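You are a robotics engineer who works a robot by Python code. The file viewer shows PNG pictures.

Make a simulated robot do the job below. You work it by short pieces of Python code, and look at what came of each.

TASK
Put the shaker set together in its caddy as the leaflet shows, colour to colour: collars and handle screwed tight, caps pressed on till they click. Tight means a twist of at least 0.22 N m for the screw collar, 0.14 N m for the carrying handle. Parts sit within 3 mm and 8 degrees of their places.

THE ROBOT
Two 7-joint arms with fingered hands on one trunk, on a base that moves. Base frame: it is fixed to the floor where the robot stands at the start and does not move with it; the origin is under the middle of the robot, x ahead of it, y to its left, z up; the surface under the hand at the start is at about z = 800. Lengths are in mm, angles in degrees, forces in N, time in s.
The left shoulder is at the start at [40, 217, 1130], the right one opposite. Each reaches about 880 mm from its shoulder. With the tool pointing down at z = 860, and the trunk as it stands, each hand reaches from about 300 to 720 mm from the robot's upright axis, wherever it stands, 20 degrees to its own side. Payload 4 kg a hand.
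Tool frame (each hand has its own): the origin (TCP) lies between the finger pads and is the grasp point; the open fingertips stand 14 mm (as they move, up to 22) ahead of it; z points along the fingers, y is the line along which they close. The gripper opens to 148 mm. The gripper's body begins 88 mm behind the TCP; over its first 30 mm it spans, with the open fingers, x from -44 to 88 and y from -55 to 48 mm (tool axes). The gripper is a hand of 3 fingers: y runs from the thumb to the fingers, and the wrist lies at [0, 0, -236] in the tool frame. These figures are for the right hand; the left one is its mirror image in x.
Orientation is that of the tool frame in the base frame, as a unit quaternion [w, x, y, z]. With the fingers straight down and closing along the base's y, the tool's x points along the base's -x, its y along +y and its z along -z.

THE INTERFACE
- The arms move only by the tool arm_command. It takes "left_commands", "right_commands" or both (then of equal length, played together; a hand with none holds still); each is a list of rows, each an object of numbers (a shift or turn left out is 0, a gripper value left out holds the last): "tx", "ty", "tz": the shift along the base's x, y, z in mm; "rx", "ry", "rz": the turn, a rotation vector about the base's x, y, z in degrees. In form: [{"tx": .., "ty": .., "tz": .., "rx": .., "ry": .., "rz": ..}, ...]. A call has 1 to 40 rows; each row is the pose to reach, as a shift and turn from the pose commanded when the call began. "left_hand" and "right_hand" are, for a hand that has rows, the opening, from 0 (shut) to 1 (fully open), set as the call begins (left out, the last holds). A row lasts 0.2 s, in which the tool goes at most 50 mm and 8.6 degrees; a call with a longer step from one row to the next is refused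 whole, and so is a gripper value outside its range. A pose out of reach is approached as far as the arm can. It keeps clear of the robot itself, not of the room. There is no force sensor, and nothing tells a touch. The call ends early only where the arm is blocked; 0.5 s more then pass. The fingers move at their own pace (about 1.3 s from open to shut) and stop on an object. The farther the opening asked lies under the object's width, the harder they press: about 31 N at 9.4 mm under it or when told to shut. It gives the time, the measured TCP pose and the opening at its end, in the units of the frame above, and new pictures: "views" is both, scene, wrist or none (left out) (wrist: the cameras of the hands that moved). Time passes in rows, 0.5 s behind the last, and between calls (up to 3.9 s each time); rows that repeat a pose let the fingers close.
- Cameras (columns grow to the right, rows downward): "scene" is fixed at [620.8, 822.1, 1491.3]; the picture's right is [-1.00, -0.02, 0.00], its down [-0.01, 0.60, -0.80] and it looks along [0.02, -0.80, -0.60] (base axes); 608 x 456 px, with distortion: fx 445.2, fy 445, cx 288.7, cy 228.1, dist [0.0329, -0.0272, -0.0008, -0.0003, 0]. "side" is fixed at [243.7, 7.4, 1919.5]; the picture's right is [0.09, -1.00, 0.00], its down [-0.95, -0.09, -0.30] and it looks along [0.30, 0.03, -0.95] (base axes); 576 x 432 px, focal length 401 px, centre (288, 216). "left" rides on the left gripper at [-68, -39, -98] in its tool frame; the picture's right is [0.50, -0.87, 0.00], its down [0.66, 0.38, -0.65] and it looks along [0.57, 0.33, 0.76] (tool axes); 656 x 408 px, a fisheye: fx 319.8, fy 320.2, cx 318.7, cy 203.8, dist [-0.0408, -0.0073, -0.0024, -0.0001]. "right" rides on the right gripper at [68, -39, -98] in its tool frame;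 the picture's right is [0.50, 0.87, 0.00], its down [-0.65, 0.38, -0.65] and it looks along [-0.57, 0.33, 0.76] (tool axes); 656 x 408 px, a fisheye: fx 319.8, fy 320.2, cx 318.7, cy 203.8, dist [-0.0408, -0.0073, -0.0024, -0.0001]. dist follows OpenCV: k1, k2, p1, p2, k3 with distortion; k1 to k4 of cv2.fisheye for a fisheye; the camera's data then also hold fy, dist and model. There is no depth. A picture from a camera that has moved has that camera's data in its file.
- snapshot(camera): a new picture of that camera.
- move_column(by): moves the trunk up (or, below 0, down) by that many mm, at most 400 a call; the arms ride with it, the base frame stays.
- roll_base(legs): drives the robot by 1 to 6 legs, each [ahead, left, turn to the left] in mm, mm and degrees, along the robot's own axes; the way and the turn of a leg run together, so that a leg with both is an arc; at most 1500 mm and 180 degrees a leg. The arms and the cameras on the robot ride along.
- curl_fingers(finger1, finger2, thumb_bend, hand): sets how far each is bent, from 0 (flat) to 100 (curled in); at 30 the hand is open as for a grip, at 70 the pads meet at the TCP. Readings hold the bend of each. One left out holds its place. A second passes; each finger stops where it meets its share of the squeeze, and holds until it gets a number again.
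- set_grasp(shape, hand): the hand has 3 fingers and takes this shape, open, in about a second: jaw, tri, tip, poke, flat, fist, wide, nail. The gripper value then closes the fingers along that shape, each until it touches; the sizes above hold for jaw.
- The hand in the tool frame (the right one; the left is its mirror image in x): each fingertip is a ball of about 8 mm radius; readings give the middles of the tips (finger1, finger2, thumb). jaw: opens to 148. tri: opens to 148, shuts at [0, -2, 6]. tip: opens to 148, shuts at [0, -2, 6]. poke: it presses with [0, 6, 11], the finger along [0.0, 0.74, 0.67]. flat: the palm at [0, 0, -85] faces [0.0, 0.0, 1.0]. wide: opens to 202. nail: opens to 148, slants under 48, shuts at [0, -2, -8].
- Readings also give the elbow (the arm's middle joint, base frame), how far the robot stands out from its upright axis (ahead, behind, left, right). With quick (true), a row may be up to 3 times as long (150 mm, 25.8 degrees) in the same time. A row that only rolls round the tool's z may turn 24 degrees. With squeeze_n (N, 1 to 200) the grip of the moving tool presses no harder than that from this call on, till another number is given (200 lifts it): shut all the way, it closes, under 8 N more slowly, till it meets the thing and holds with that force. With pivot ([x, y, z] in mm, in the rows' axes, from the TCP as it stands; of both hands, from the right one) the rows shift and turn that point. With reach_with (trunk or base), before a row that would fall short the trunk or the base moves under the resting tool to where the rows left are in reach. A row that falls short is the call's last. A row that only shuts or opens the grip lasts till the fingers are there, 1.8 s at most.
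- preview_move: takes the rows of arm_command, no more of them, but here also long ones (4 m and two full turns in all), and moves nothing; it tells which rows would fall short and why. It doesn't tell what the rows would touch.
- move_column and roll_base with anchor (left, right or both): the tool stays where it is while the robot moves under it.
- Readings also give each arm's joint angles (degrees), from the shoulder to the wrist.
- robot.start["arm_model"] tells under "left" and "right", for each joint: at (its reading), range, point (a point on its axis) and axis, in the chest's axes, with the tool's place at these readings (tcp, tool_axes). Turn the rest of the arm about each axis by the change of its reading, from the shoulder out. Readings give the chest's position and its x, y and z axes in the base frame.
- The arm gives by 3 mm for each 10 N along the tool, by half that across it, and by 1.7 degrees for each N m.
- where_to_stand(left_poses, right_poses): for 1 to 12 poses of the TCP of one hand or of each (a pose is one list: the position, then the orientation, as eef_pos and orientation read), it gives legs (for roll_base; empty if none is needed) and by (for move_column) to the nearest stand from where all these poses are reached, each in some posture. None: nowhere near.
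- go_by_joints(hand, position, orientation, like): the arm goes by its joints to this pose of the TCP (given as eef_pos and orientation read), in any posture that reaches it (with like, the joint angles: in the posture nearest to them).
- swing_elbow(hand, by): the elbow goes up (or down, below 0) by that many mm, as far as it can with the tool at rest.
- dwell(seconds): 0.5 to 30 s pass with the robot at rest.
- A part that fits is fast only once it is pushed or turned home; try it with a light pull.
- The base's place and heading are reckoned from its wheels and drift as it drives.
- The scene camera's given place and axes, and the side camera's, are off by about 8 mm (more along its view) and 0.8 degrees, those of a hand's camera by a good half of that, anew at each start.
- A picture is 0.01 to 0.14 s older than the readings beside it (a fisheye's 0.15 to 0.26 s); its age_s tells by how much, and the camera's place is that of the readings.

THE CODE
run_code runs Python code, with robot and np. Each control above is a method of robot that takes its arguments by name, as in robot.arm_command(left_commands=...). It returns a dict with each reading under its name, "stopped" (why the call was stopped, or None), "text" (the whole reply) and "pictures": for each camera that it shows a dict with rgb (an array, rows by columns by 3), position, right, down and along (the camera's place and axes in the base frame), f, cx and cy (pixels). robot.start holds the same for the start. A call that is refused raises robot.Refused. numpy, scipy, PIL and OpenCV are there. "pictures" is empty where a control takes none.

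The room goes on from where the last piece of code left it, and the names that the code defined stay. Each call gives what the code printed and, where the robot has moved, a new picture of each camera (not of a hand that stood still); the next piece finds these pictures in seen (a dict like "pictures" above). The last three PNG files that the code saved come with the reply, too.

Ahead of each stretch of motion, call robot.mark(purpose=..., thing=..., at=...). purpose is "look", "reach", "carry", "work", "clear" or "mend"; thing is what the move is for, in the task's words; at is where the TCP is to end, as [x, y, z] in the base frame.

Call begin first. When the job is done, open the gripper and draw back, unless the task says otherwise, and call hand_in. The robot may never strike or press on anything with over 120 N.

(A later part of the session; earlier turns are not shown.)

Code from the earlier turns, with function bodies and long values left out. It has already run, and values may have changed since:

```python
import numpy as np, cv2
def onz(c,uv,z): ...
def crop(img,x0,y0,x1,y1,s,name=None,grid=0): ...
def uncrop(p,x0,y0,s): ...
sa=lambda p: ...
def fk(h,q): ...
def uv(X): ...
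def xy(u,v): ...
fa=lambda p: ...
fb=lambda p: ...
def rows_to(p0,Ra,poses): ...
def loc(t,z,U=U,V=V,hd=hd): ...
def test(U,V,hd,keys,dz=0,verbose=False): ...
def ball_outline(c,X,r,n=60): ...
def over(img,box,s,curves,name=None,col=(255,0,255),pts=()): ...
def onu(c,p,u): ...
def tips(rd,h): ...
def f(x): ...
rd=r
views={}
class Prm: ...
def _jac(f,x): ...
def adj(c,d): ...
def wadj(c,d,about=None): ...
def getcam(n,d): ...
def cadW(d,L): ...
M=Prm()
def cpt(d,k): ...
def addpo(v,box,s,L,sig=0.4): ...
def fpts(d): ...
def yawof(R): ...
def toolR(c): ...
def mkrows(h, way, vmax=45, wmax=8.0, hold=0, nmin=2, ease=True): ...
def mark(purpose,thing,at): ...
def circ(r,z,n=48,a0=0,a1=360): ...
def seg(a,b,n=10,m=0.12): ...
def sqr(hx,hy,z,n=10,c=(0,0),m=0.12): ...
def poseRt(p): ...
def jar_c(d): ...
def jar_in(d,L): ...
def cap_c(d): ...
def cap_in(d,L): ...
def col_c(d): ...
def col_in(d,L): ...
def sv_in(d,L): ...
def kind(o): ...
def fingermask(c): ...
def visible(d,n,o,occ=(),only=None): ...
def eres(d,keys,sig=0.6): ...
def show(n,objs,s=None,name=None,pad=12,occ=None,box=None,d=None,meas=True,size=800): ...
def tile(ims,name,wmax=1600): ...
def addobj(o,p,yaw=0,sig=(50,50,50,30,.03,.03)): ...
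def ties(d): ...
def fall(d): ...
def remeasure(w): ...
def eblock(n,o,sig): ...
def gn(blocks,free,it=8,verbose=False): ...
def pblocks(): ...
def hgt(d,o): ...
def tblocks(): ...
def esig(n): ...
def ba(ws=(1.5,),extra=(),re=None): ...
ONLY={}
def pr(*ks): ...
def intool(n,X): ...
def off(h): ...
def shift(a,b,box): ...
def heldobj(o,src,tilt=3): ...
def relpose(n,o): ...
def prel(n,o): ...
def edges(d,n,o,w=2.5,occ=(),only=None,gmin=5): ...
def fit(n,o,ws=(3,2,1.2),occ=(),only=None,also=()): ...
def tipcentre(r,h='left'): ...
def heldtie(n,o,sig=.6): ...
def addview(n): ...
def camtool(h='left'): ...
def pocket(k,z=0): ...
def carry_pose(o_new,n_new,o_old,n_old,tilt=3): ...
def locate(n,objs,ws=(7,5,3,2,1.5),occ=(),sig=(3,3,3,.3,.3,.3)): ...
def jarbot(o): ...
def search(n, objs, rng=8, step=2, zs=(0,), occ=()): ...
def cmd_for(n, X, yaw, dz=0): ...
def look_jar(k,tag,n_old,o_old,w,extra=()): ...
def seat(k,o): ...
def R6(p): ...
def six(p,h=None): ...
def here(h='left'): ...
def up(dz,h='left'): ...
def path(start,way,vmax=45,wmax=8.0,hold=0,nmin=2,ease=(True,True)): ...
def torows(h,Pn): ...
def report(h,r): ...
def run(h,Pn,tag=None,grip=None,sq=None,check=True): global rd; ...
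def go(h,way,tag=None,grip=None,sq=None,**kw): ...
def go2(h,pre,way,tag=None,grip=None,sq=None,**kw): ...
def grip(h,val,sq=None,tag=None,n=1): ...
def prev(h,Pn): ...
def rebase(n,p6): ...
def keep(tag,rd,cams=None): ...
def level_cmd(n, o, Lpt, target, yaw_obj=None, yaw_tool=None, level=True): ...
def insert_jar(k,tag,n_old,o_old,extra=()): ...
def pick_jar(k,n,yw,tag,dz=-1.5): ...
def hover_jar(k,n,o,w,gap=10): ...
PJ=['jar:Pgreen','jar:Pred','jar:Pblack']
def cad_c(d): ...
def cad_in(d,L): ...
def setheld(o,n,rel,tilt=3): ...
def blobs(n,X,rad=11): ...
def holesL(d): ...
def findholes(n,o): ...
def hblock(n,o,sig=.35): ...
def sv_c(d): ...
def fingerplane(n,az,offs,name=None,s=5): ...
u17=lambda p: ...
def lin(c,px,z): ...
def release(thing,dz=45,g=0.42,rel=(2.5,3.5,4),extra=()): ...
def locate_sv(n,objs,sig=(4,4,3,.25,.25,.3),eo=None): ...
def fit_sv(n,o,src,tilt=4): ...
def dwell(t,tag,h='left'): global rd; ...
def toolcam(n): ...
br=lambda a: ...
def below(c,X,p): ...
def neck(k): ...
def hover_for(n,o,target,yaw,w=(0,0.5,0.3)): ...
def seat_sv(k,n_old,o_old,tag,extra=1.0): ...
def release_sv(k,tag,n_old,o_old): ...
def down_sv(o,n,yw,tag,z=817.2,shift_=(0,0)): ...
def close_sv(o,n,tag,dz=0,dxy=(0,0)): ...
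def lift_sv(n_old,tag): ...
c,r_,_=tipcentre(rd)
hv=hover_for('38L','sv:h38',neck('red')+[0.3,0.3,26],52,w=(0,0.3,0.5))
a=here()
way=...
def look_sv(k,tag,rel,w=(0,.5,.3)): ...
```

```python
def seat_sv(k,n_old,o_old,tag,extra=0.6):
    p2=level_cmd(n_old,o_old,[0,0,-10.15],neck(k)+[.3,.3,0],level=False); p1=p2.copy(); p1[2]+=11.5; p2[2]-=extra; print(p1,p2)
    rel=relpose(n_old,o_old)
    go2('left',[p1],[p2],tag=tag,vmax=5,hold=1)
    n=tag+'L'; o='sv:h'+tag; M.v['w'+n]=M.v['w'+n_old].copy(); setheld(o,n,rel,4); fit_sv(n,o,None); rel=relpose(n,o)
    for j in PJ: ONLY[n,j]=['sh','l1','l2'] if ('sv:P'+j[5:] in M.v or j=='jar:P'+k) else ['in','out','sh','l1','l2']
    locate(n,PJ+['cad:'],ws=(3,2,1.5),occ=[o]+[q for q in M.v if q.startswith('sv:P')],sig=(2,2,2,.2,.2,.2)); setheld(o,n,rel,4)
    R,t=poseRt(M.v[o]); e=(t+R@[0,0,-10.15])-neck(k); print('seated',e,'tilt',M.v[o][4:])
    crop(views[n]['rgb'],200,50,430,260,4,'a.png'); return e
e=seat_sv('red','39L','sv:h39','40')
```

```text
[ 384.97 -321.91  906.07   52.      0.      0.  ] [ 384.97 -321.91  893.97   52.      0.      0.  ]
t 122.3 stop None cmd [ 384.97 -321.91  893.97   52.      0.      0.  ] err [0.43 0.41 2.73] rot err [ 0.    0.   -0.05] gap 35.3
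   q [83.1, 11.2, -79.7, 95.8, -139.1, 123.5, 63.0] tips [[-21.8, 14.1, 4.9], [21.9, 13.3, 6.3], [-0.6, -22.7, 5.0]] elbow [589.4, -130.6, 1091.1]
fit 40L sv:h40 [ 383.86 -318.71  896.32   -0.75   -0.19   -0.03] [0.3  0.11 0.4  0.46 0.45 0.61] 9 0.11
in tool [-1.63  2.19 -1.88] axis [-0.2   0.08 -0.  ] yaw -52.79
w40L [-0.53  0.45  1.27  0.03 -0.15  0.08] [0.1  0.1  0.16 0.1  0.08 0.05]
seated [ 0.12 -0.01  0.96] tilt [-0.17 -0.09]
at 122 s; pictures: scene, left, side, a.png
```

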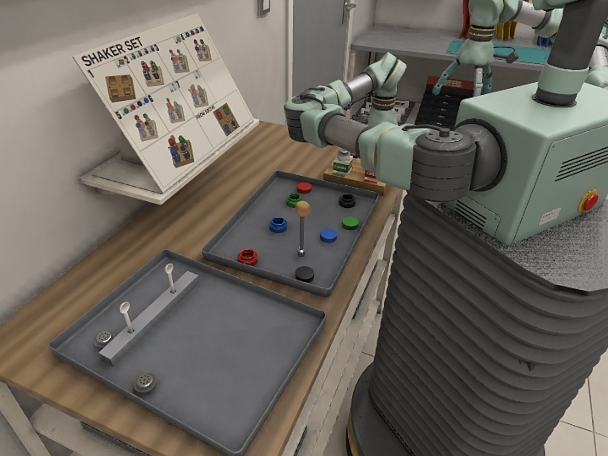

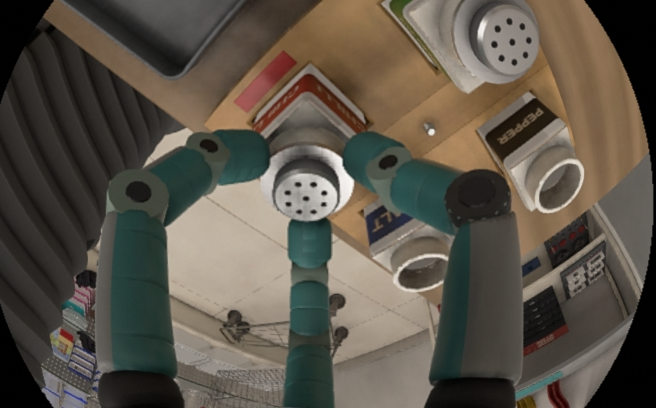

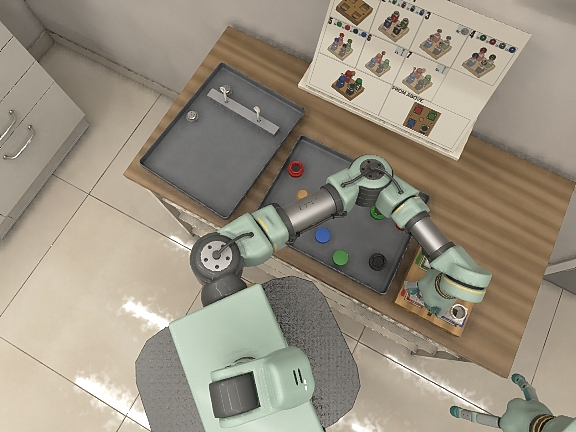

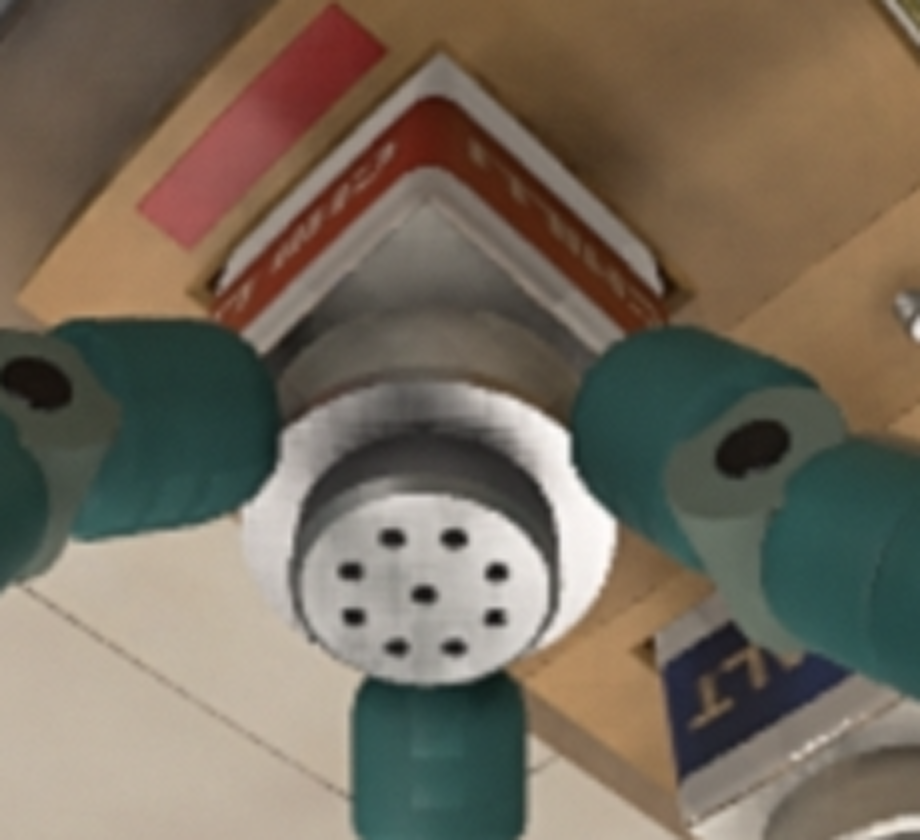

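```python
def release_sv(k,o_old):
    mark('clear','sieve',up(32)); go2('left',[up(.3),up(.8),up(2)],[up(32)],grip=0.32,vmax=20); M.add('sv:P'+k,M.v[o_old],[5,5,5,30,5,5])
release_sv('red','sv:h40')
g=M.v['sv:2']; yw=92; t=np.r_[g[:2]-[0.5,0],858]
way=[(*xy(590,-10),955,56),(*xy(668,230),965,68),(*xy(655,540),940,85),(t[0]-2,t[1]-4,890,yw),(*t,yw)]
Pn=path(here(),way); print(prev('left',np.vstack([Pn,path(Pn[-1],[(t[0],t[1],816,yw)])])))
mark('reach','sieve',[g[0],g[1],818])
run('left',Pn,'41')
M.v['w41L'][:3]=[0.5,0,-.5]; locate_sv('41L',['sv:2','sv:4'],sig=(1.5,1.5,1.5,.12,.12,.15)); prel('41L','sv:2')
crop(br(views['41L']['rgb']),100,0,560,200,3,'a.png');
```

```text
t 124.6 stop None cmd [ 384.97 -321.91  925.97   52.      0.      0.  ] err [1.33 2.11 0.43] rot err [ 0.    0.   -0.05] gap 48.3
   q [86.6, 11.2, -78.7, 95.8, -136.8, 125.6, 62.3] tips [[-26.9, 15.4, 5.3], [26.5, 15.5, 6.3], [-0.3, -30.9, 5.4]] elbow [587.2, -133.2, 1116.0]
every row is in reach
t 130.3 stop None cmd [868.13 362.44 858.    92.     0.     0.  ] err [1.17 0.56 0.1 ] rot err [-0.08  0.08 -0.06] gap 48.4
   q [94.6, 116.8, -97.1, 80.1, -124.4, 104.7, -6.9] tips [[-26.9, 15.4, 5.3], [26.5, 15.5, 6.3], [-0.3, -30.9, 5.4]] elbow [602.3, 451.4, 1109.5]
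w41L [ 1.71 -0.33 -1.33  0.01 -0.01 -0.01] [0.16 0.23 0.44 0.12 0.12 0.14]
[np.float64(0.13), np.float64(13.95)]
in tool [-0.36  1.2  37.94] axis [-0.02 -0.01 -0.  ] yaw -82.62
at 130 s; pictures: scene, left, side, a.png
```

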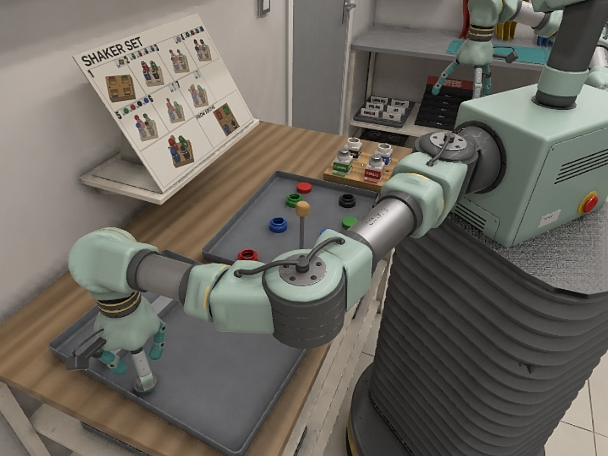

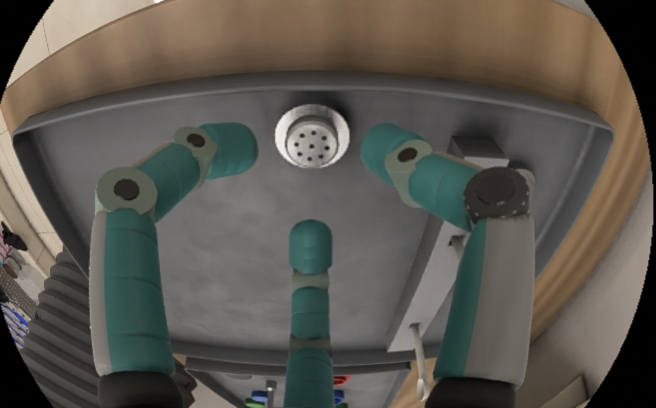

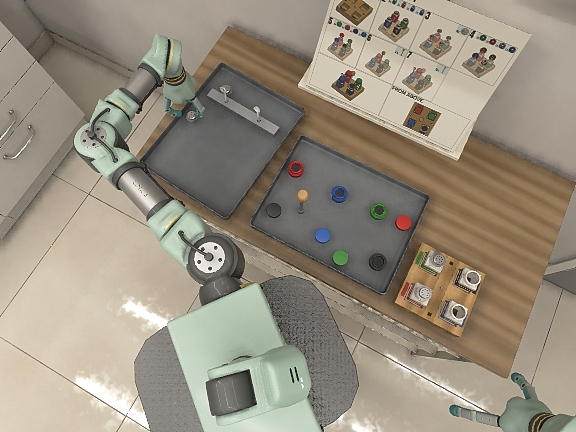

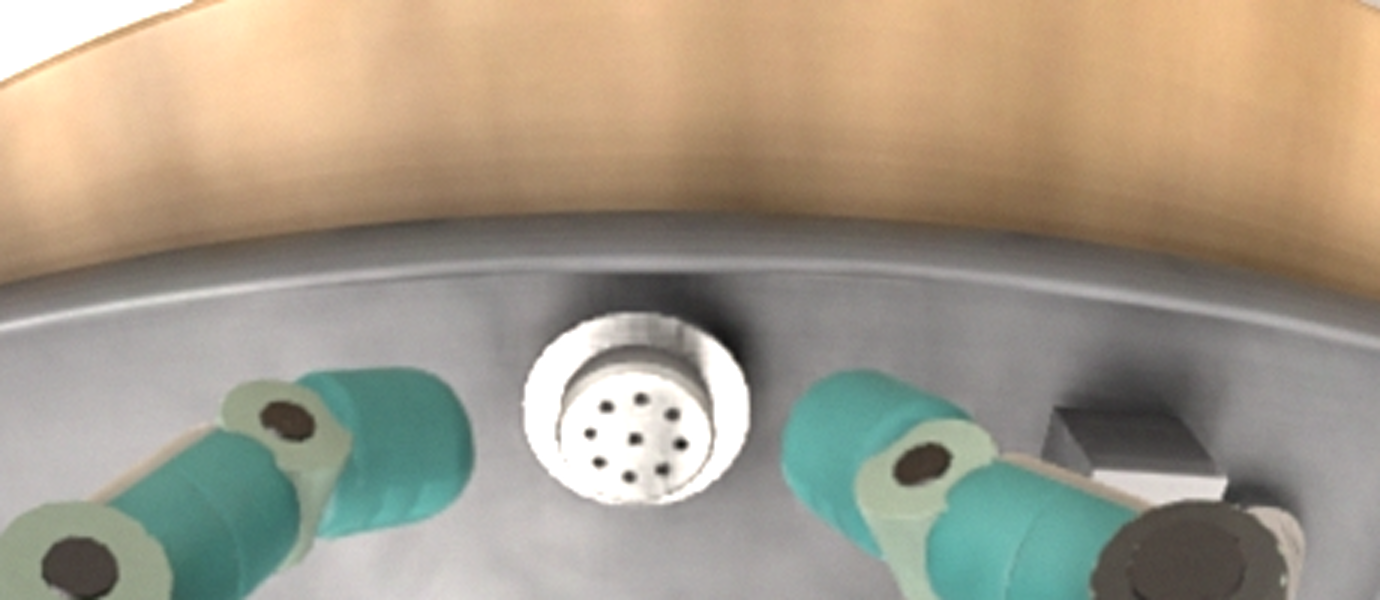

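```python
locate_sv('41L',['sv:2'],sig=(1.5,1.5,1.5,.12,.12,.15)); prel('41L','sv:2')
c=getcam('41L',M.v); e62=np.array([np.cos(np.radians(62)),np.sin(np.radians(62))])
for z in(819,821.5,824): print(z,[((onz(c,uncrop(p,100,0,3),z)[:2]-M.v['sv:2'][:2])@e62).round(1) for p in[(640,270),(300,288),(1100,300),(640,253)]])
print([((onz(c,uncrop(p,100,0,3),798)[:2]-M.v['sv:2'][:2])@e62).round(1) for p in[(640,210)]])
# rim height from the near rim, seen in two views
for z in(818,820,822,824):
    e=np.array([np.cos(np.radians(152)),np.sin(np.radians(152))])
    a=onz(getcam('17L',M.v),[uncrop(p,130,0,4) for p in[(120,265),(185,465)]],z)[:,:2]; b=onz(getcam('35L',M.v),[uncrop(p,130,30,3) for p in[(130,198),(420,528)]],z)[:,:2]; s_=onz(getcam('0S',M.v),[sa(p) for p in[(900,707),(1050,478)]],z)[:,:2]
    print(z,(a-M.v['sv:1'][:2])@e,(b-M.v['sv:1'][:2])@e,(s_-M.v['sv:1'][:2])@e)
```

```text
w41L [ 1.72 -0.3  -1.27  0.01 -0.01  0.01] [0.16 0.23 0.44 0.12 0.12 0.15]
[np.float64(0.14)]
in tool [-0.33  1.22 38.  ] axis [-0.02 -0.01 -0.  ] yaw -82.63
819 [np.float64(29.6), np.float64(29.3), np.float64(29.5), np.float64(32.4)]
821.5 [np.float64(30.6), np.float64(30.3), np.float64(30.5), np.float64(33.3)]
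824 [np.float64(31.5), np.float64(31.3), np.float64(31.5), np.float64(34.2)]
[np.float64(32.6)]
818 [42.3  43.19] [43.63 42.32] [31.75 32.62]
820 [41.15 42.03] [42.36 41.07] [32.43 33.29]
822 [40.   40.87] [41.1  39.82] [33.11 33.97]
824 [38.84 39.71] [39.83 38.58] [33.79 34.65]
at 130 s; pictures: none, as the robot has not moved
```

```python
down_sv('sv:2','41L',92,'42',shift_=-2.3*e62)
```

```text
t 131.8 stop None cmd [865.83 360.71 817.2   92.     0.     0.  ] err [ 1.77 -0.61  1.5 ] rot err [-0.08  0.08 -0.06] gap 48.5
   q [101.2, 116.9, -106.7, 79.7, -124.1, 99.0, -4.2] tips [[-26.9, 15.4, 5.3], [25.7, 14.9, 5.9], [-0.3, -30.9, 5.4]] elbow [603.0, 449.7, 1094.6]
w42L [ 1.13 -1.63  0.39  0.01 -0.01  0.04] [0.11 0.19 0.28 0.12 0.12 0.14]
[np.float64(0.17)]
in tool [-3.3  -1.79 -1.14] axis [-0.01 -0.   -0.  ] yaw -82.66
at 132 s; pictures: scene, left, side
```

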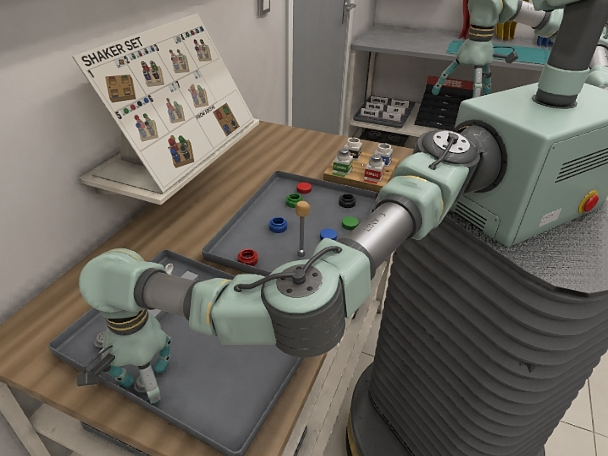

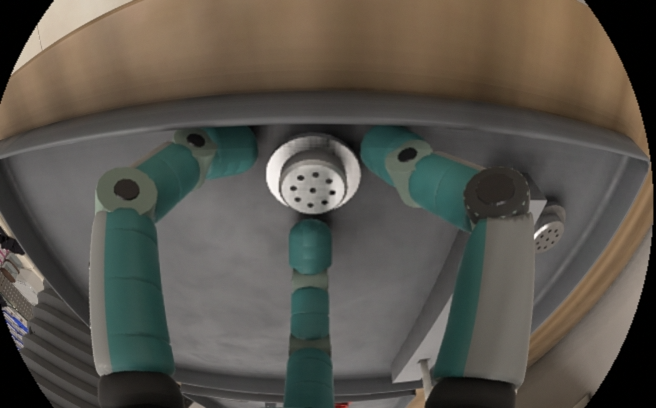

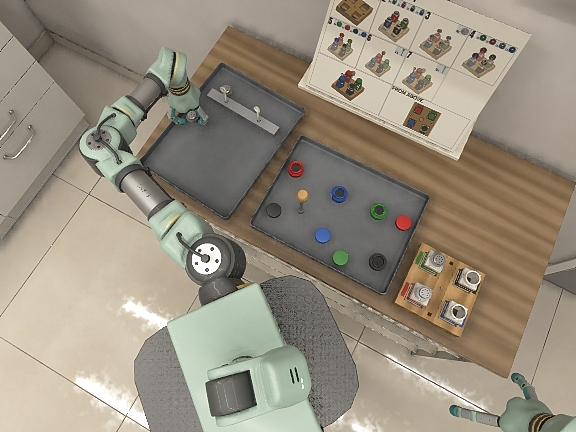

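```python
a=up(0.4); b=a.copy(); b[:2]+=1.5*e62
run('left',[a,b,b,b,b],'43',grip=0,sq=3)
M.v['w43L']=M.v['w42L'].copy(); fit_sv('43L','sv:h43','sv:2'); print(tipcentre(rd))
show('43L',['sv:h43'],box=(210,90,420,290),s=4,name='a.png')
c,r_,_=tipcentre(rd); assert r_>24.6 and r_<27
mark('carry','sieve',[*neck('black')[:2],896])
lift_sv('43L','44')
```

```text
t 133.0 stop None cmd [866.53 362.04 817.6   92.     0.     0.  ] err [ 1.77 -0.44  2.3 ] rot err [-0.08  0.08 -0.06] gap 32.3
   q [101.0, 116.9, -106.5, 79.5, -124.0, 99.1, -4.4] tips [[-23.4, 13.6, 6.4], [21.9, 12.0, 6.8], [0.4, -23.0, 5.5]] elbow [603.0, 449.7, 1094.6]
fit 43L sv:h43 [865.04 362.54 818.53   9.74  -0.39   0.15] [0.18 0.28 0.41 0.51 0.59 0.47] 9 0.15
in tool [-2.22  2.55 -0.55] axis [-0.4  -0.16 -0.  ] yaw -82.3
(array([-1.13,  2.04]), np.float64(25.09007108298226), np.float64(6.233333333333333))
t 134.1 stop None cmd [866.53 362.04 831.6   92.     0.     0.  ] err [1.07 1.26 0.2 ] rot err [-0.08  0.08 -0.06] gap 32.5
   q [99.0, 117.0, -103.6, 80.1, -124.1, 100.7, -5.0] tips [[-23.4, 13.6, 6.4], [21.9, 12.0, 6.8], [0.4, -23.0, 5.5]] elbow [600.5, 451.9, 1101.5]
(array([-0.19,  0.23], dtype=float32), 0.9696328015995883)
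fit 44L sv:h44 [865.02 362.6  831.02  10.06  -0.01  -0.37] [0.17 0.27 0.4  0.46 0.59 0.47] 9 0.11
in tool [-2.29  2.57 -0.73] axis [-0.04  0.37 -0.  ] yaw -81.98
(array([-1.13,  2.04]), np.float64(25.09007108298226), np.float64(6.233333333333333))
at 134 s; pictures: scene, left, side, a.png
```

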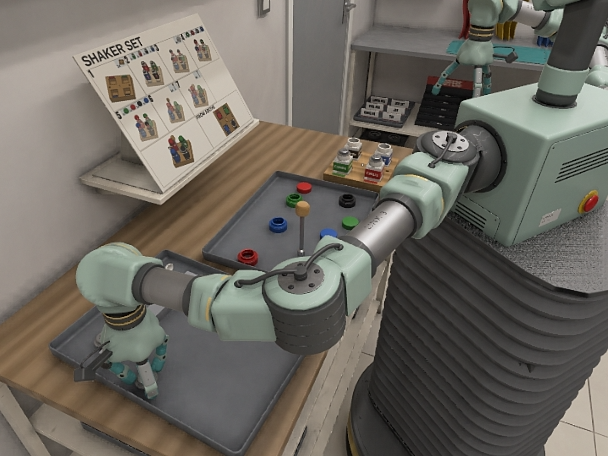

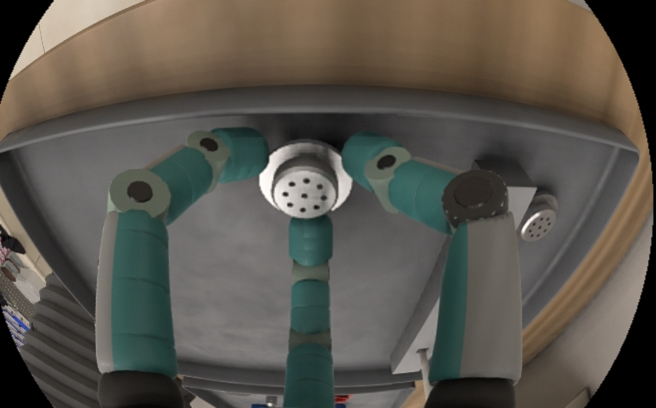

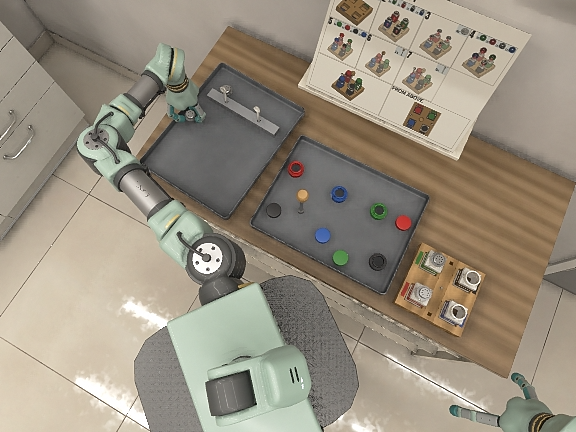

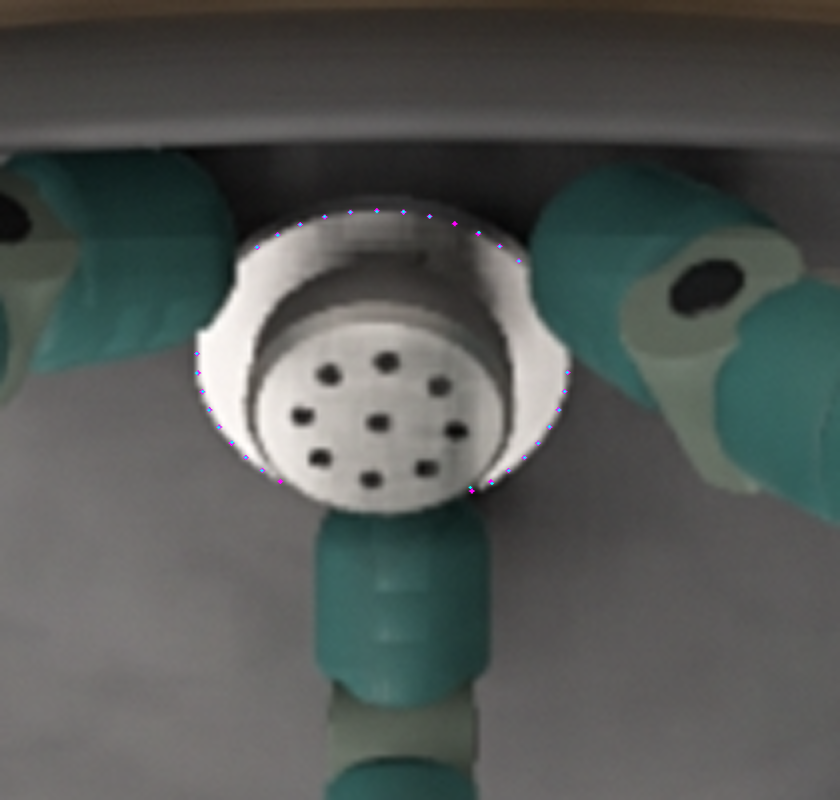

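```python
import inspect
hv=hover_for('44L','sv:h44',neck('black')+[.3,.3,26],52,w=(0,.3,.5)); print(hv, here())
a=here()
way=[(a[0]-4,a[1]-3,885,92),(*xy(655,520),940,84),(*xy(672,230),965,70),(*xy(640,-40),955,58),(hv[0]+6,hv[1]+10,932,52),hv]
Pn=path(here(),way,vmax=40,hold=1)
for p in Pn: print(p[:4].round(0),np.round(uv(p[:2])))
print(prev('left',Pn))
```

```text
[ 435.63 -447.36  911.3    52.  ] [866.53 362.04 831.6   92.     0.     0.  ]
[866. 362. 847.  92.] [659. 668.]
[862. 359. 886.  92.] [657. 664.]
[849. 333. 910.  91.] [655. 635.]
[835. 299. 924.  88.] [654. 598.]
[820. 264. 933.  86.] [654. 560.]
[806. 229. 940.  84.] [655. 522.]
[792. 193. 945.  82.] [656. 483.]
[780. 156. 950.  80.] [659. 445.]
[768. 119. 955.  78.] [662. 406.]
[756.  82. 959.  76.] [666. 367.]
[744.  45. 962.  75.] [669. 329.]
[731.   8. 964.  73.] [671. 290.]
[717. -28. 965.  71.] [672. 251.]
[701. -64. 965.  69.] [672. 212.]
[685. -99. 964.  67.] [670. 173.]
[ 667. -134.  963.   65.] [667. 134.]
[ 648. -168.  962.   64.] [663.  95.]
[ 628. -202.  960.   62.] [658.  56.]
[ 608. -235.  958.   60.] [651.  18.]
[ 586. -267.  956.   59.] [644. -20.]
[ 564. -299.  954.   57.] [635. -58.]
[ 539. -329.  952.   56.] [624. -95.]
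[ 512. -358.  950.   55.] [ 611. -132.]
[ 486. -386.  946.   53.] [ 597. -169.]
[ 460. -414.  940.   52.] [ 584. -205.]
[ 439. -442.  926.   52.] [ 575. -238.]
[ 436. -447.  911.   52.] [ 575. -245.]
[ 436. -447.  911.   52.] [ 575. -245.]
every row is in reach
at 134 s; pictures: scene, side
```

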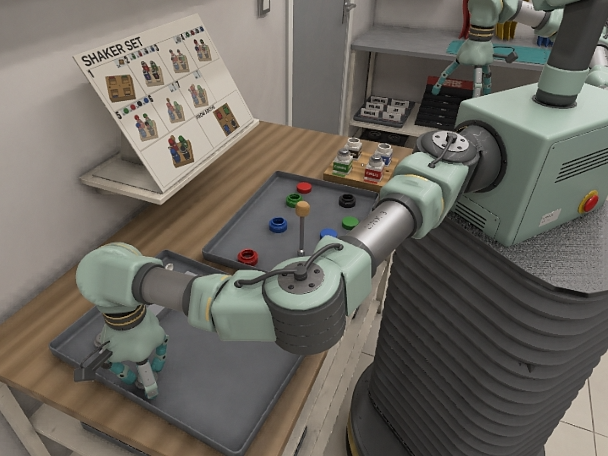

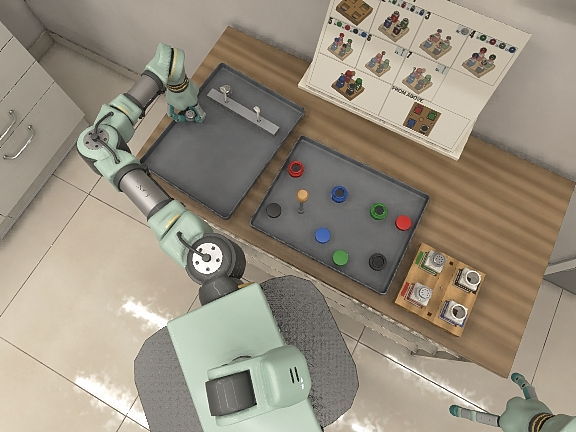

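```python
run('left',Pn,'45')
rel=look_sv('black','45',relpose('44L','sv:h44'))
```

```text
t 140.7 stop None cmd [ 435.63 -447.36  911.3    52.      0.      0.  ] err [ 0.17  2.46 -0.3 ] rot err [-0.2   0.16  0.05] gap 32.7
   q [89.2, -1.6, -83.1, 51.8, -133.6, 115.7, 37.2] tips [[-23.4, 13.6, 6.4], [21.5, 12.9, 6.9], [0.4, -23.0, 5.5]] elbow [519.6, -173.4, 1128.9]
fit 45L sv:h45 [ 435.26 -443.74  912.21   14.63   -0.21    0.26] [0.3  0.11 0.4  0.52 0.45 0.63] 9 0.12
in tool [-2.23  2.21 -0.61] axis [-0.34 -0.07 -0.  ] yaw -37.37
w45L [-1.31 -0.53 -0.9   0.13 -0.06  0.14] [0.16 0.14 0.2  0.09 0.12 0.06]
jar:Pblack [ 434.71 -443.97  886.53  -23.      0.      0.  ] None
jar:Pblack [ 434.65 -444.52  886.53  -22.44    0.01    0.03] [0.12 0.11 0.15 0.37 0.1  0.1 ]
to go [ 0.76  0.28 -6.98] tilt [-0.09  0.2 ]
at 141 s; pictures: scene, left, side, a.png
```

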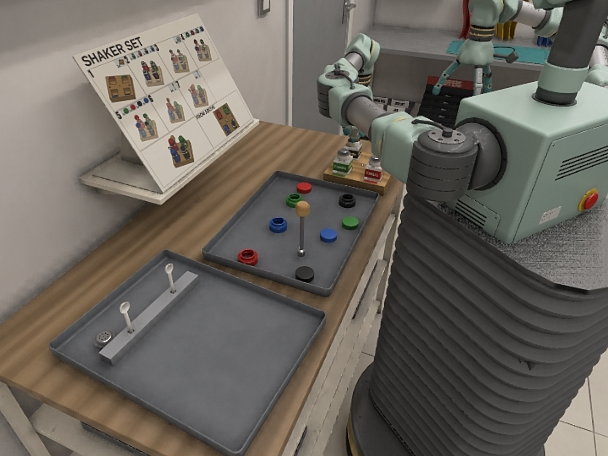

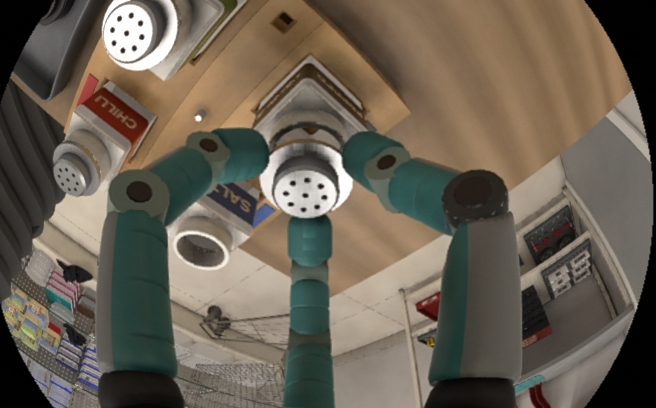

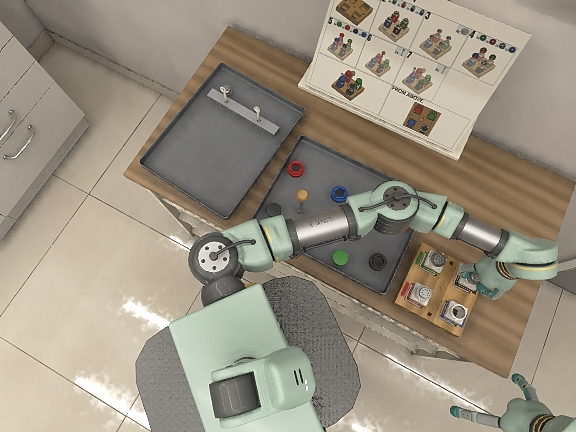

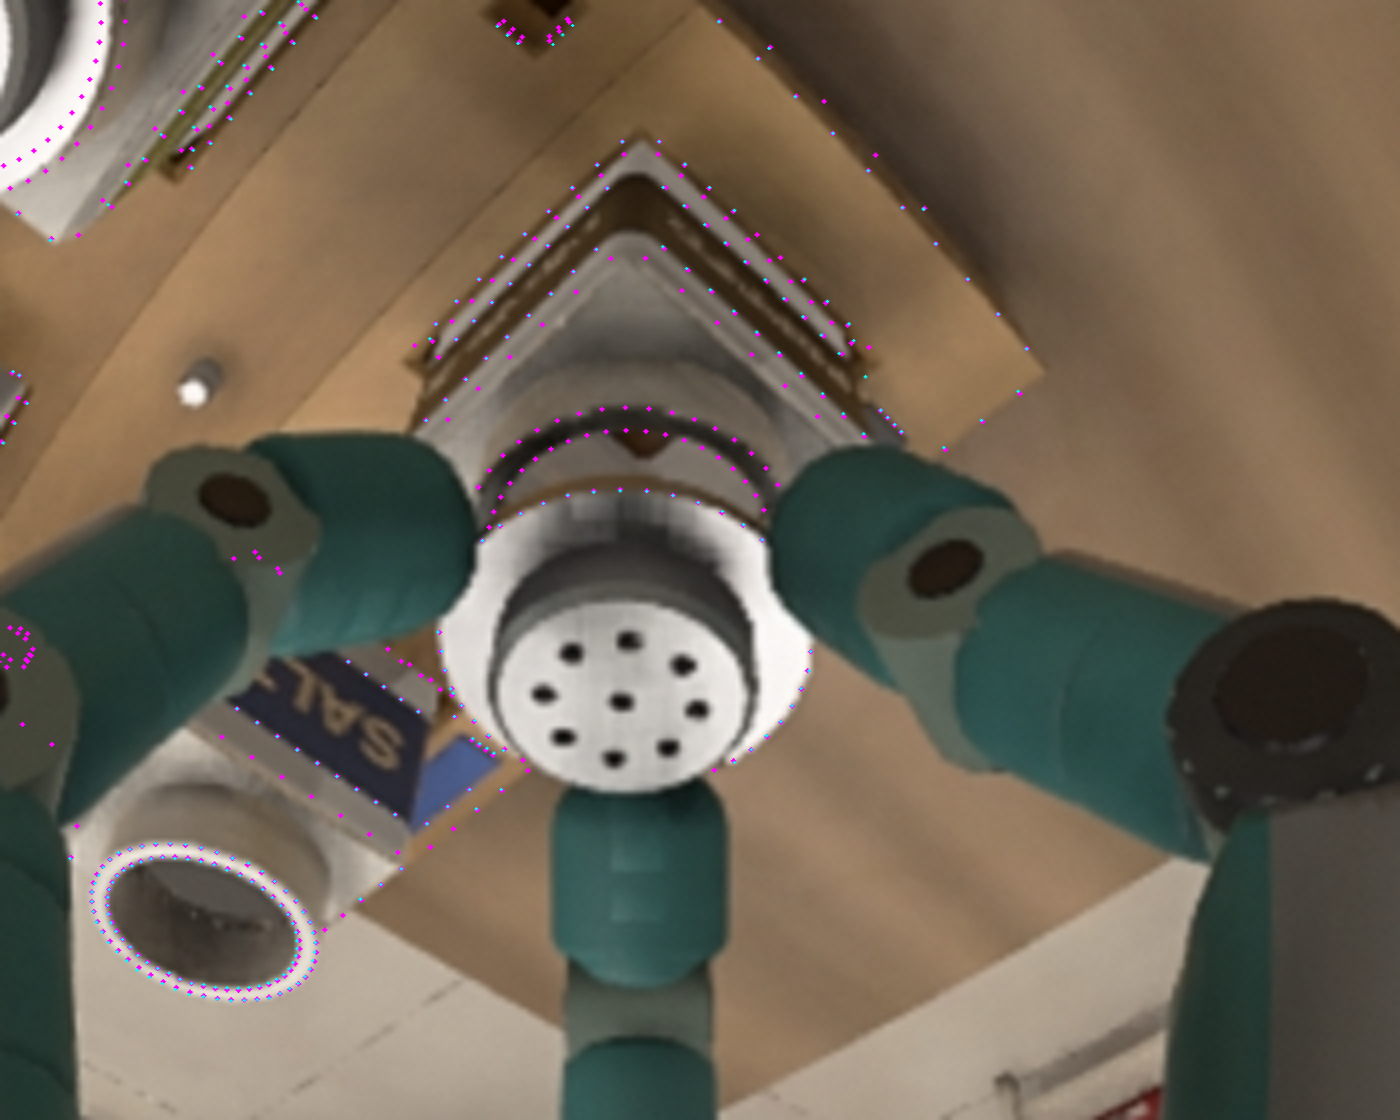

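```python
e=seat_sv('black','45L','sv:h45','46')
```

```text
[ 436.67 -446.79  908.47   52.      0.      0.  ] [ 436.67 -446.79  896.37   52.      0.      0.  ]
t 142.3 stop None cmd [ 436.67 -446.79  896.37   52.      0.      0.  ] err [1.73 2.09 2.03] rot err [-0.1   0.21  0.05] gap 33.3
   q [87.9, -1.4, -83.3, 52.0, -133.9, 114.5, 37.7] tips [[-22.2, 13.5, 5.0], [21.5, 12.9, 6.9], [0.4, -23.0, 5.5]] elbow [518.3, -168.0, 1122.0]
fit 46L sv:h46 [ 434.83 -445.5   898.31   15.13    6.3    -0.48] [0.31 0.12 0.4  0.46 0.41 0.62] 9 0.08
in tool [-1.12  1.53 -2.84] axis [ 5.12 -3.45 -0.  ] yaw -37.12
w46L [-0.95  0.45  0.71  0.18 -0.19 -0.01] [0.13 0.11 0.19 0.09 0.12 0.06]
seated [0.65 1.12 3.29] tilt [ 6.36 -0.62]
at 142 s; pictures: scene, left, side, a.png
```

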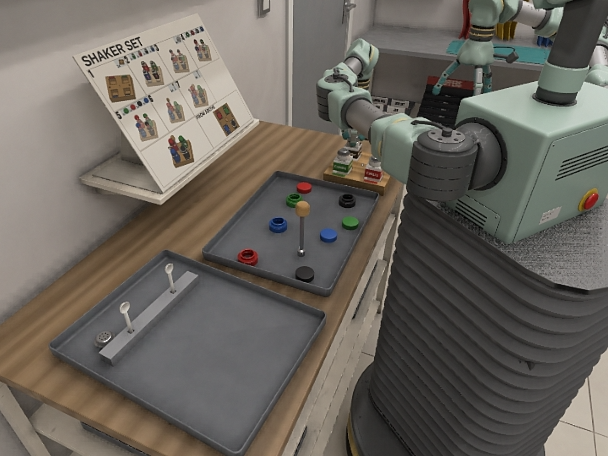

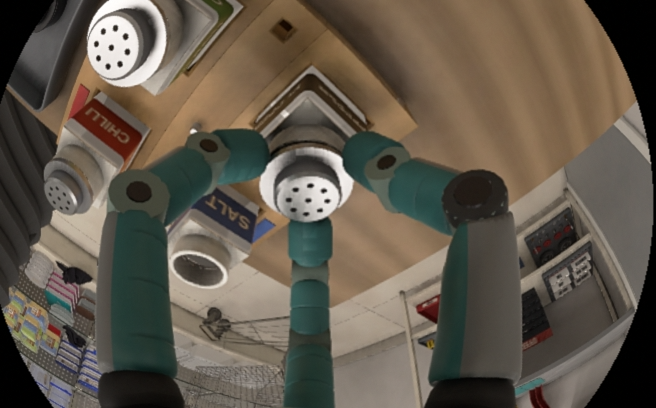

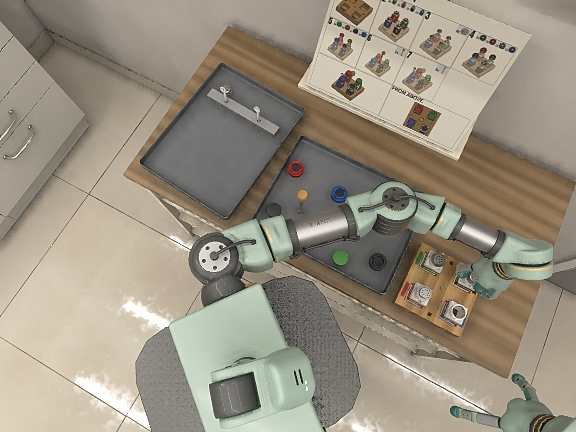

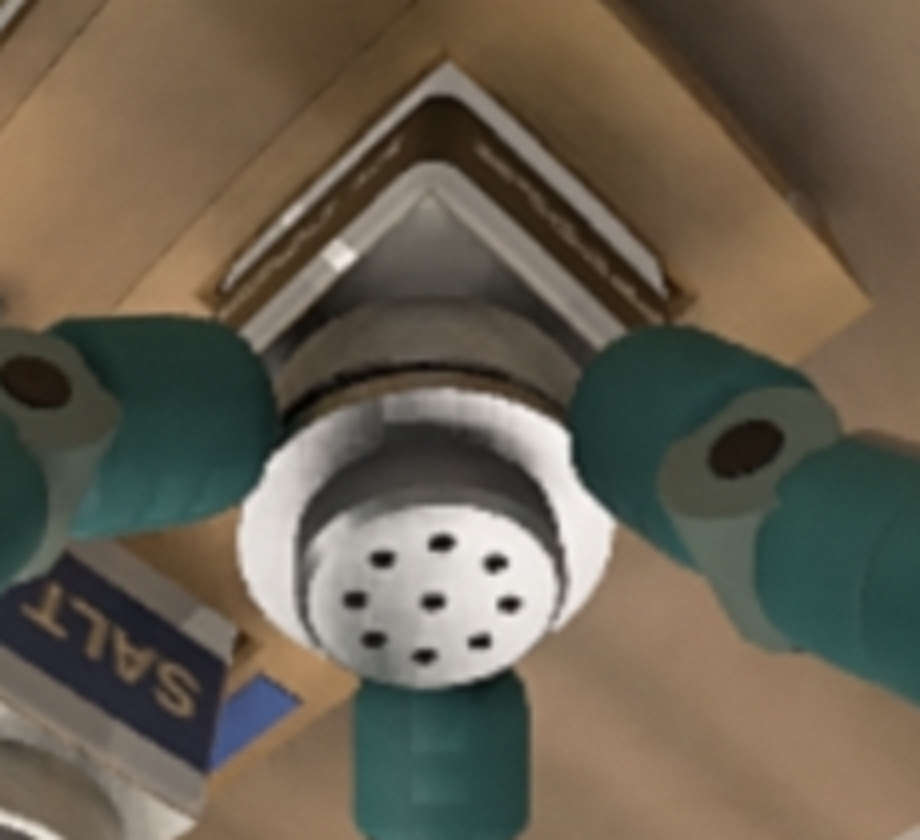

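```python
def recheck_sv(k,n_old,o_old,tag):
    rel=relpose(n_old,o_old)
    n=tag+'L'; o='sv:h'+tag; M.v['w'+n]=M.v['w'+n_old].copy(); setheld(o,n,rel,6); fit_sv(n,o,None); rel=relpose(n,o)
    for j in PJ: ONLY[n,j]=['sh','l1','l2'] if ('sv:P'+j[5:] in M.v or j=='jar:P'+k) else ['in','out','sh','l1','l2']
    locate(n,PJ+['cad:'],ws=(3,2,1.5),occ=[o]+[q for q in M.v if q.startswith('sv:P')],sig=(2,2,2,.2,.2,.2)); setheld(o,n,rel,4)
    R,t=poseRt(M.v[o]); e=(t+R@[0,0,-10.15])-neck(k); print('seated',e,'tilt',M.v[o][4:])
    crop(views[n]['rgb'],200,50,430,260,4,'a.png'); return e
a=here(); a[:2]+=[-.6,-1.9]; b=a.copy(); b[2]-=.5
run('left',[a,b],'47')
e=recheck_sv('black','46L','sv:h46','47')
```

```text
t 142.9 stop None cmd [ 436.07 -448.69  895.87   52.      0.      0.  ] err [0.03 1.39 0.53] rot err [-0.1   0.21  0.05] gap 32.6
   q [87.8, -2.0, -83.4, 50.8, -133.8, 114.3, 37.2] tips [[-23.1, 13.4, 6.3], [21.5, 12.9, 6.9], [0.4, -23.0, 5.5]] elbow [516.1, -172.1, 1121.8]
fit 47L sv:h47 [ 434.7  -446.03  898.79   14.93    5.21   -1.06] [0.3  0.11 0.39 0.46 0.43 0.63] 9 0.1
in tool [-1.5   1.69 -2.21] axis [ 4.49 -2.4  -0.  ] yaw -37.15
w47L [-0.64  1.02  0.64  0.32 -0.18  0.04] [0.13 0.11 0.19 0.09 0.12 0.06]
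seated [ 0.55 -0.01  2.09] tilt [ 5.35 -1.06]
at 143 s; pictures: scene, side, a.png
```

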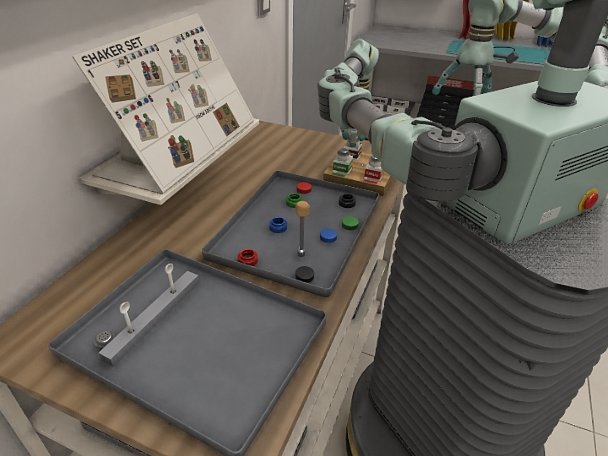

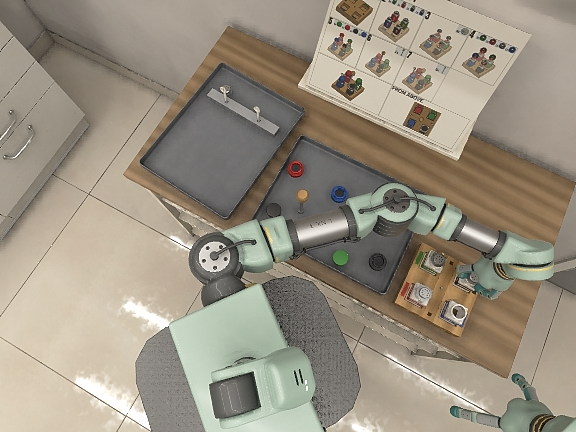

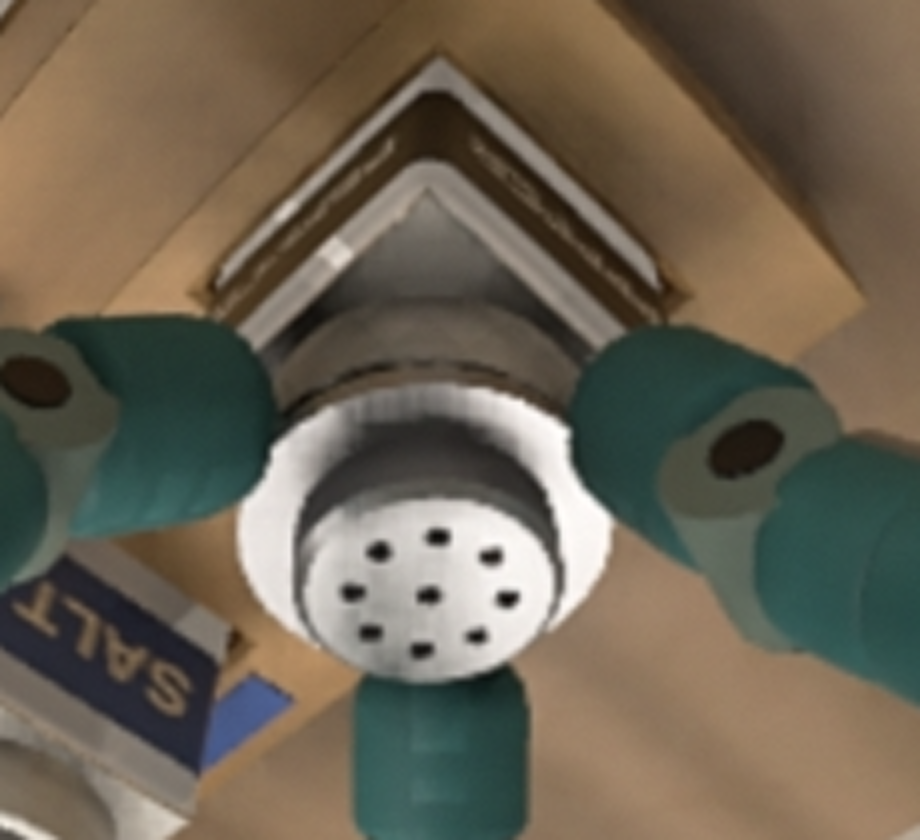

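```python
mark('clear','sieve',up(32)); go2('left',[up(.3),up(.8),up(2)],[up(32)],grip=0.32,vmax=20,tag='48')
M.add('sv:Pblack',np.r_[neck('black')[:2],897.3,M.v['sv:h47'][3],0,0],[5,5,5,30,5,5])
n='48L'; M.v['w'+n]=M.v['w47L']-[0,0,1.5,0,0,0]
for j in PJ: ONLY[n,j]=['sh','l1','l2'] if ('sv:P'+j[5:] in M.v) else ['in','out','sh','l1','l2']
oc=[q for q in M.v if q.startswith('sv:P')]
search(n,PJ+['cad:'],3,1,occ=PJ+oc); locate(n,PJ+['cad:'],ws=(3,2,1.5),occ=oc,sig=(2,2,2,.2,.2,.2))
fit_sv(n,'sv:Pblack',None); print(M.v['sv:Pblack'][:3]-neck('black'))
show(n,PJ+['cad:','sv:Pblack'],box=(150,20,500,300),s=3,name='a.png')
```

```text
t 145.5 stop None cmd [ 436.07 -448.69  927.87   52.      0.      0.  ] err [1.03 1.19 0.13] rot err [-0.1   0.21  0.05] gap 46.2
   q [91.2, -2.3, -83.8, 50.0, -132.3, 116.9, 35.5] tips [[-27.2, 15.7, 6.1], [26.9, 16.0, 5.5], [-0.3, -30.9, 6.6]] elbow [516.2, -175.1, 1141.4]
w48L [-1.24 -0.31 -1.38  0.25 -0.23 -0.02] [0.2  0.16 0.21 0.09 0.13 0.06]
fit 48L sv:Pblack [ 435.1  -445.    896.89   14.81    0.06    0.25] [0.25 0.1  0.45 0.52 0.49 0.51] 9 0.08
in tool [-3.14  2.26 29.61] axis [-0.45 -0.26 -0.  ] yaw -37.18
[ 0.46 -0.48 10.36]
at 145 s; pictures: scene, left, side, a.png
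```

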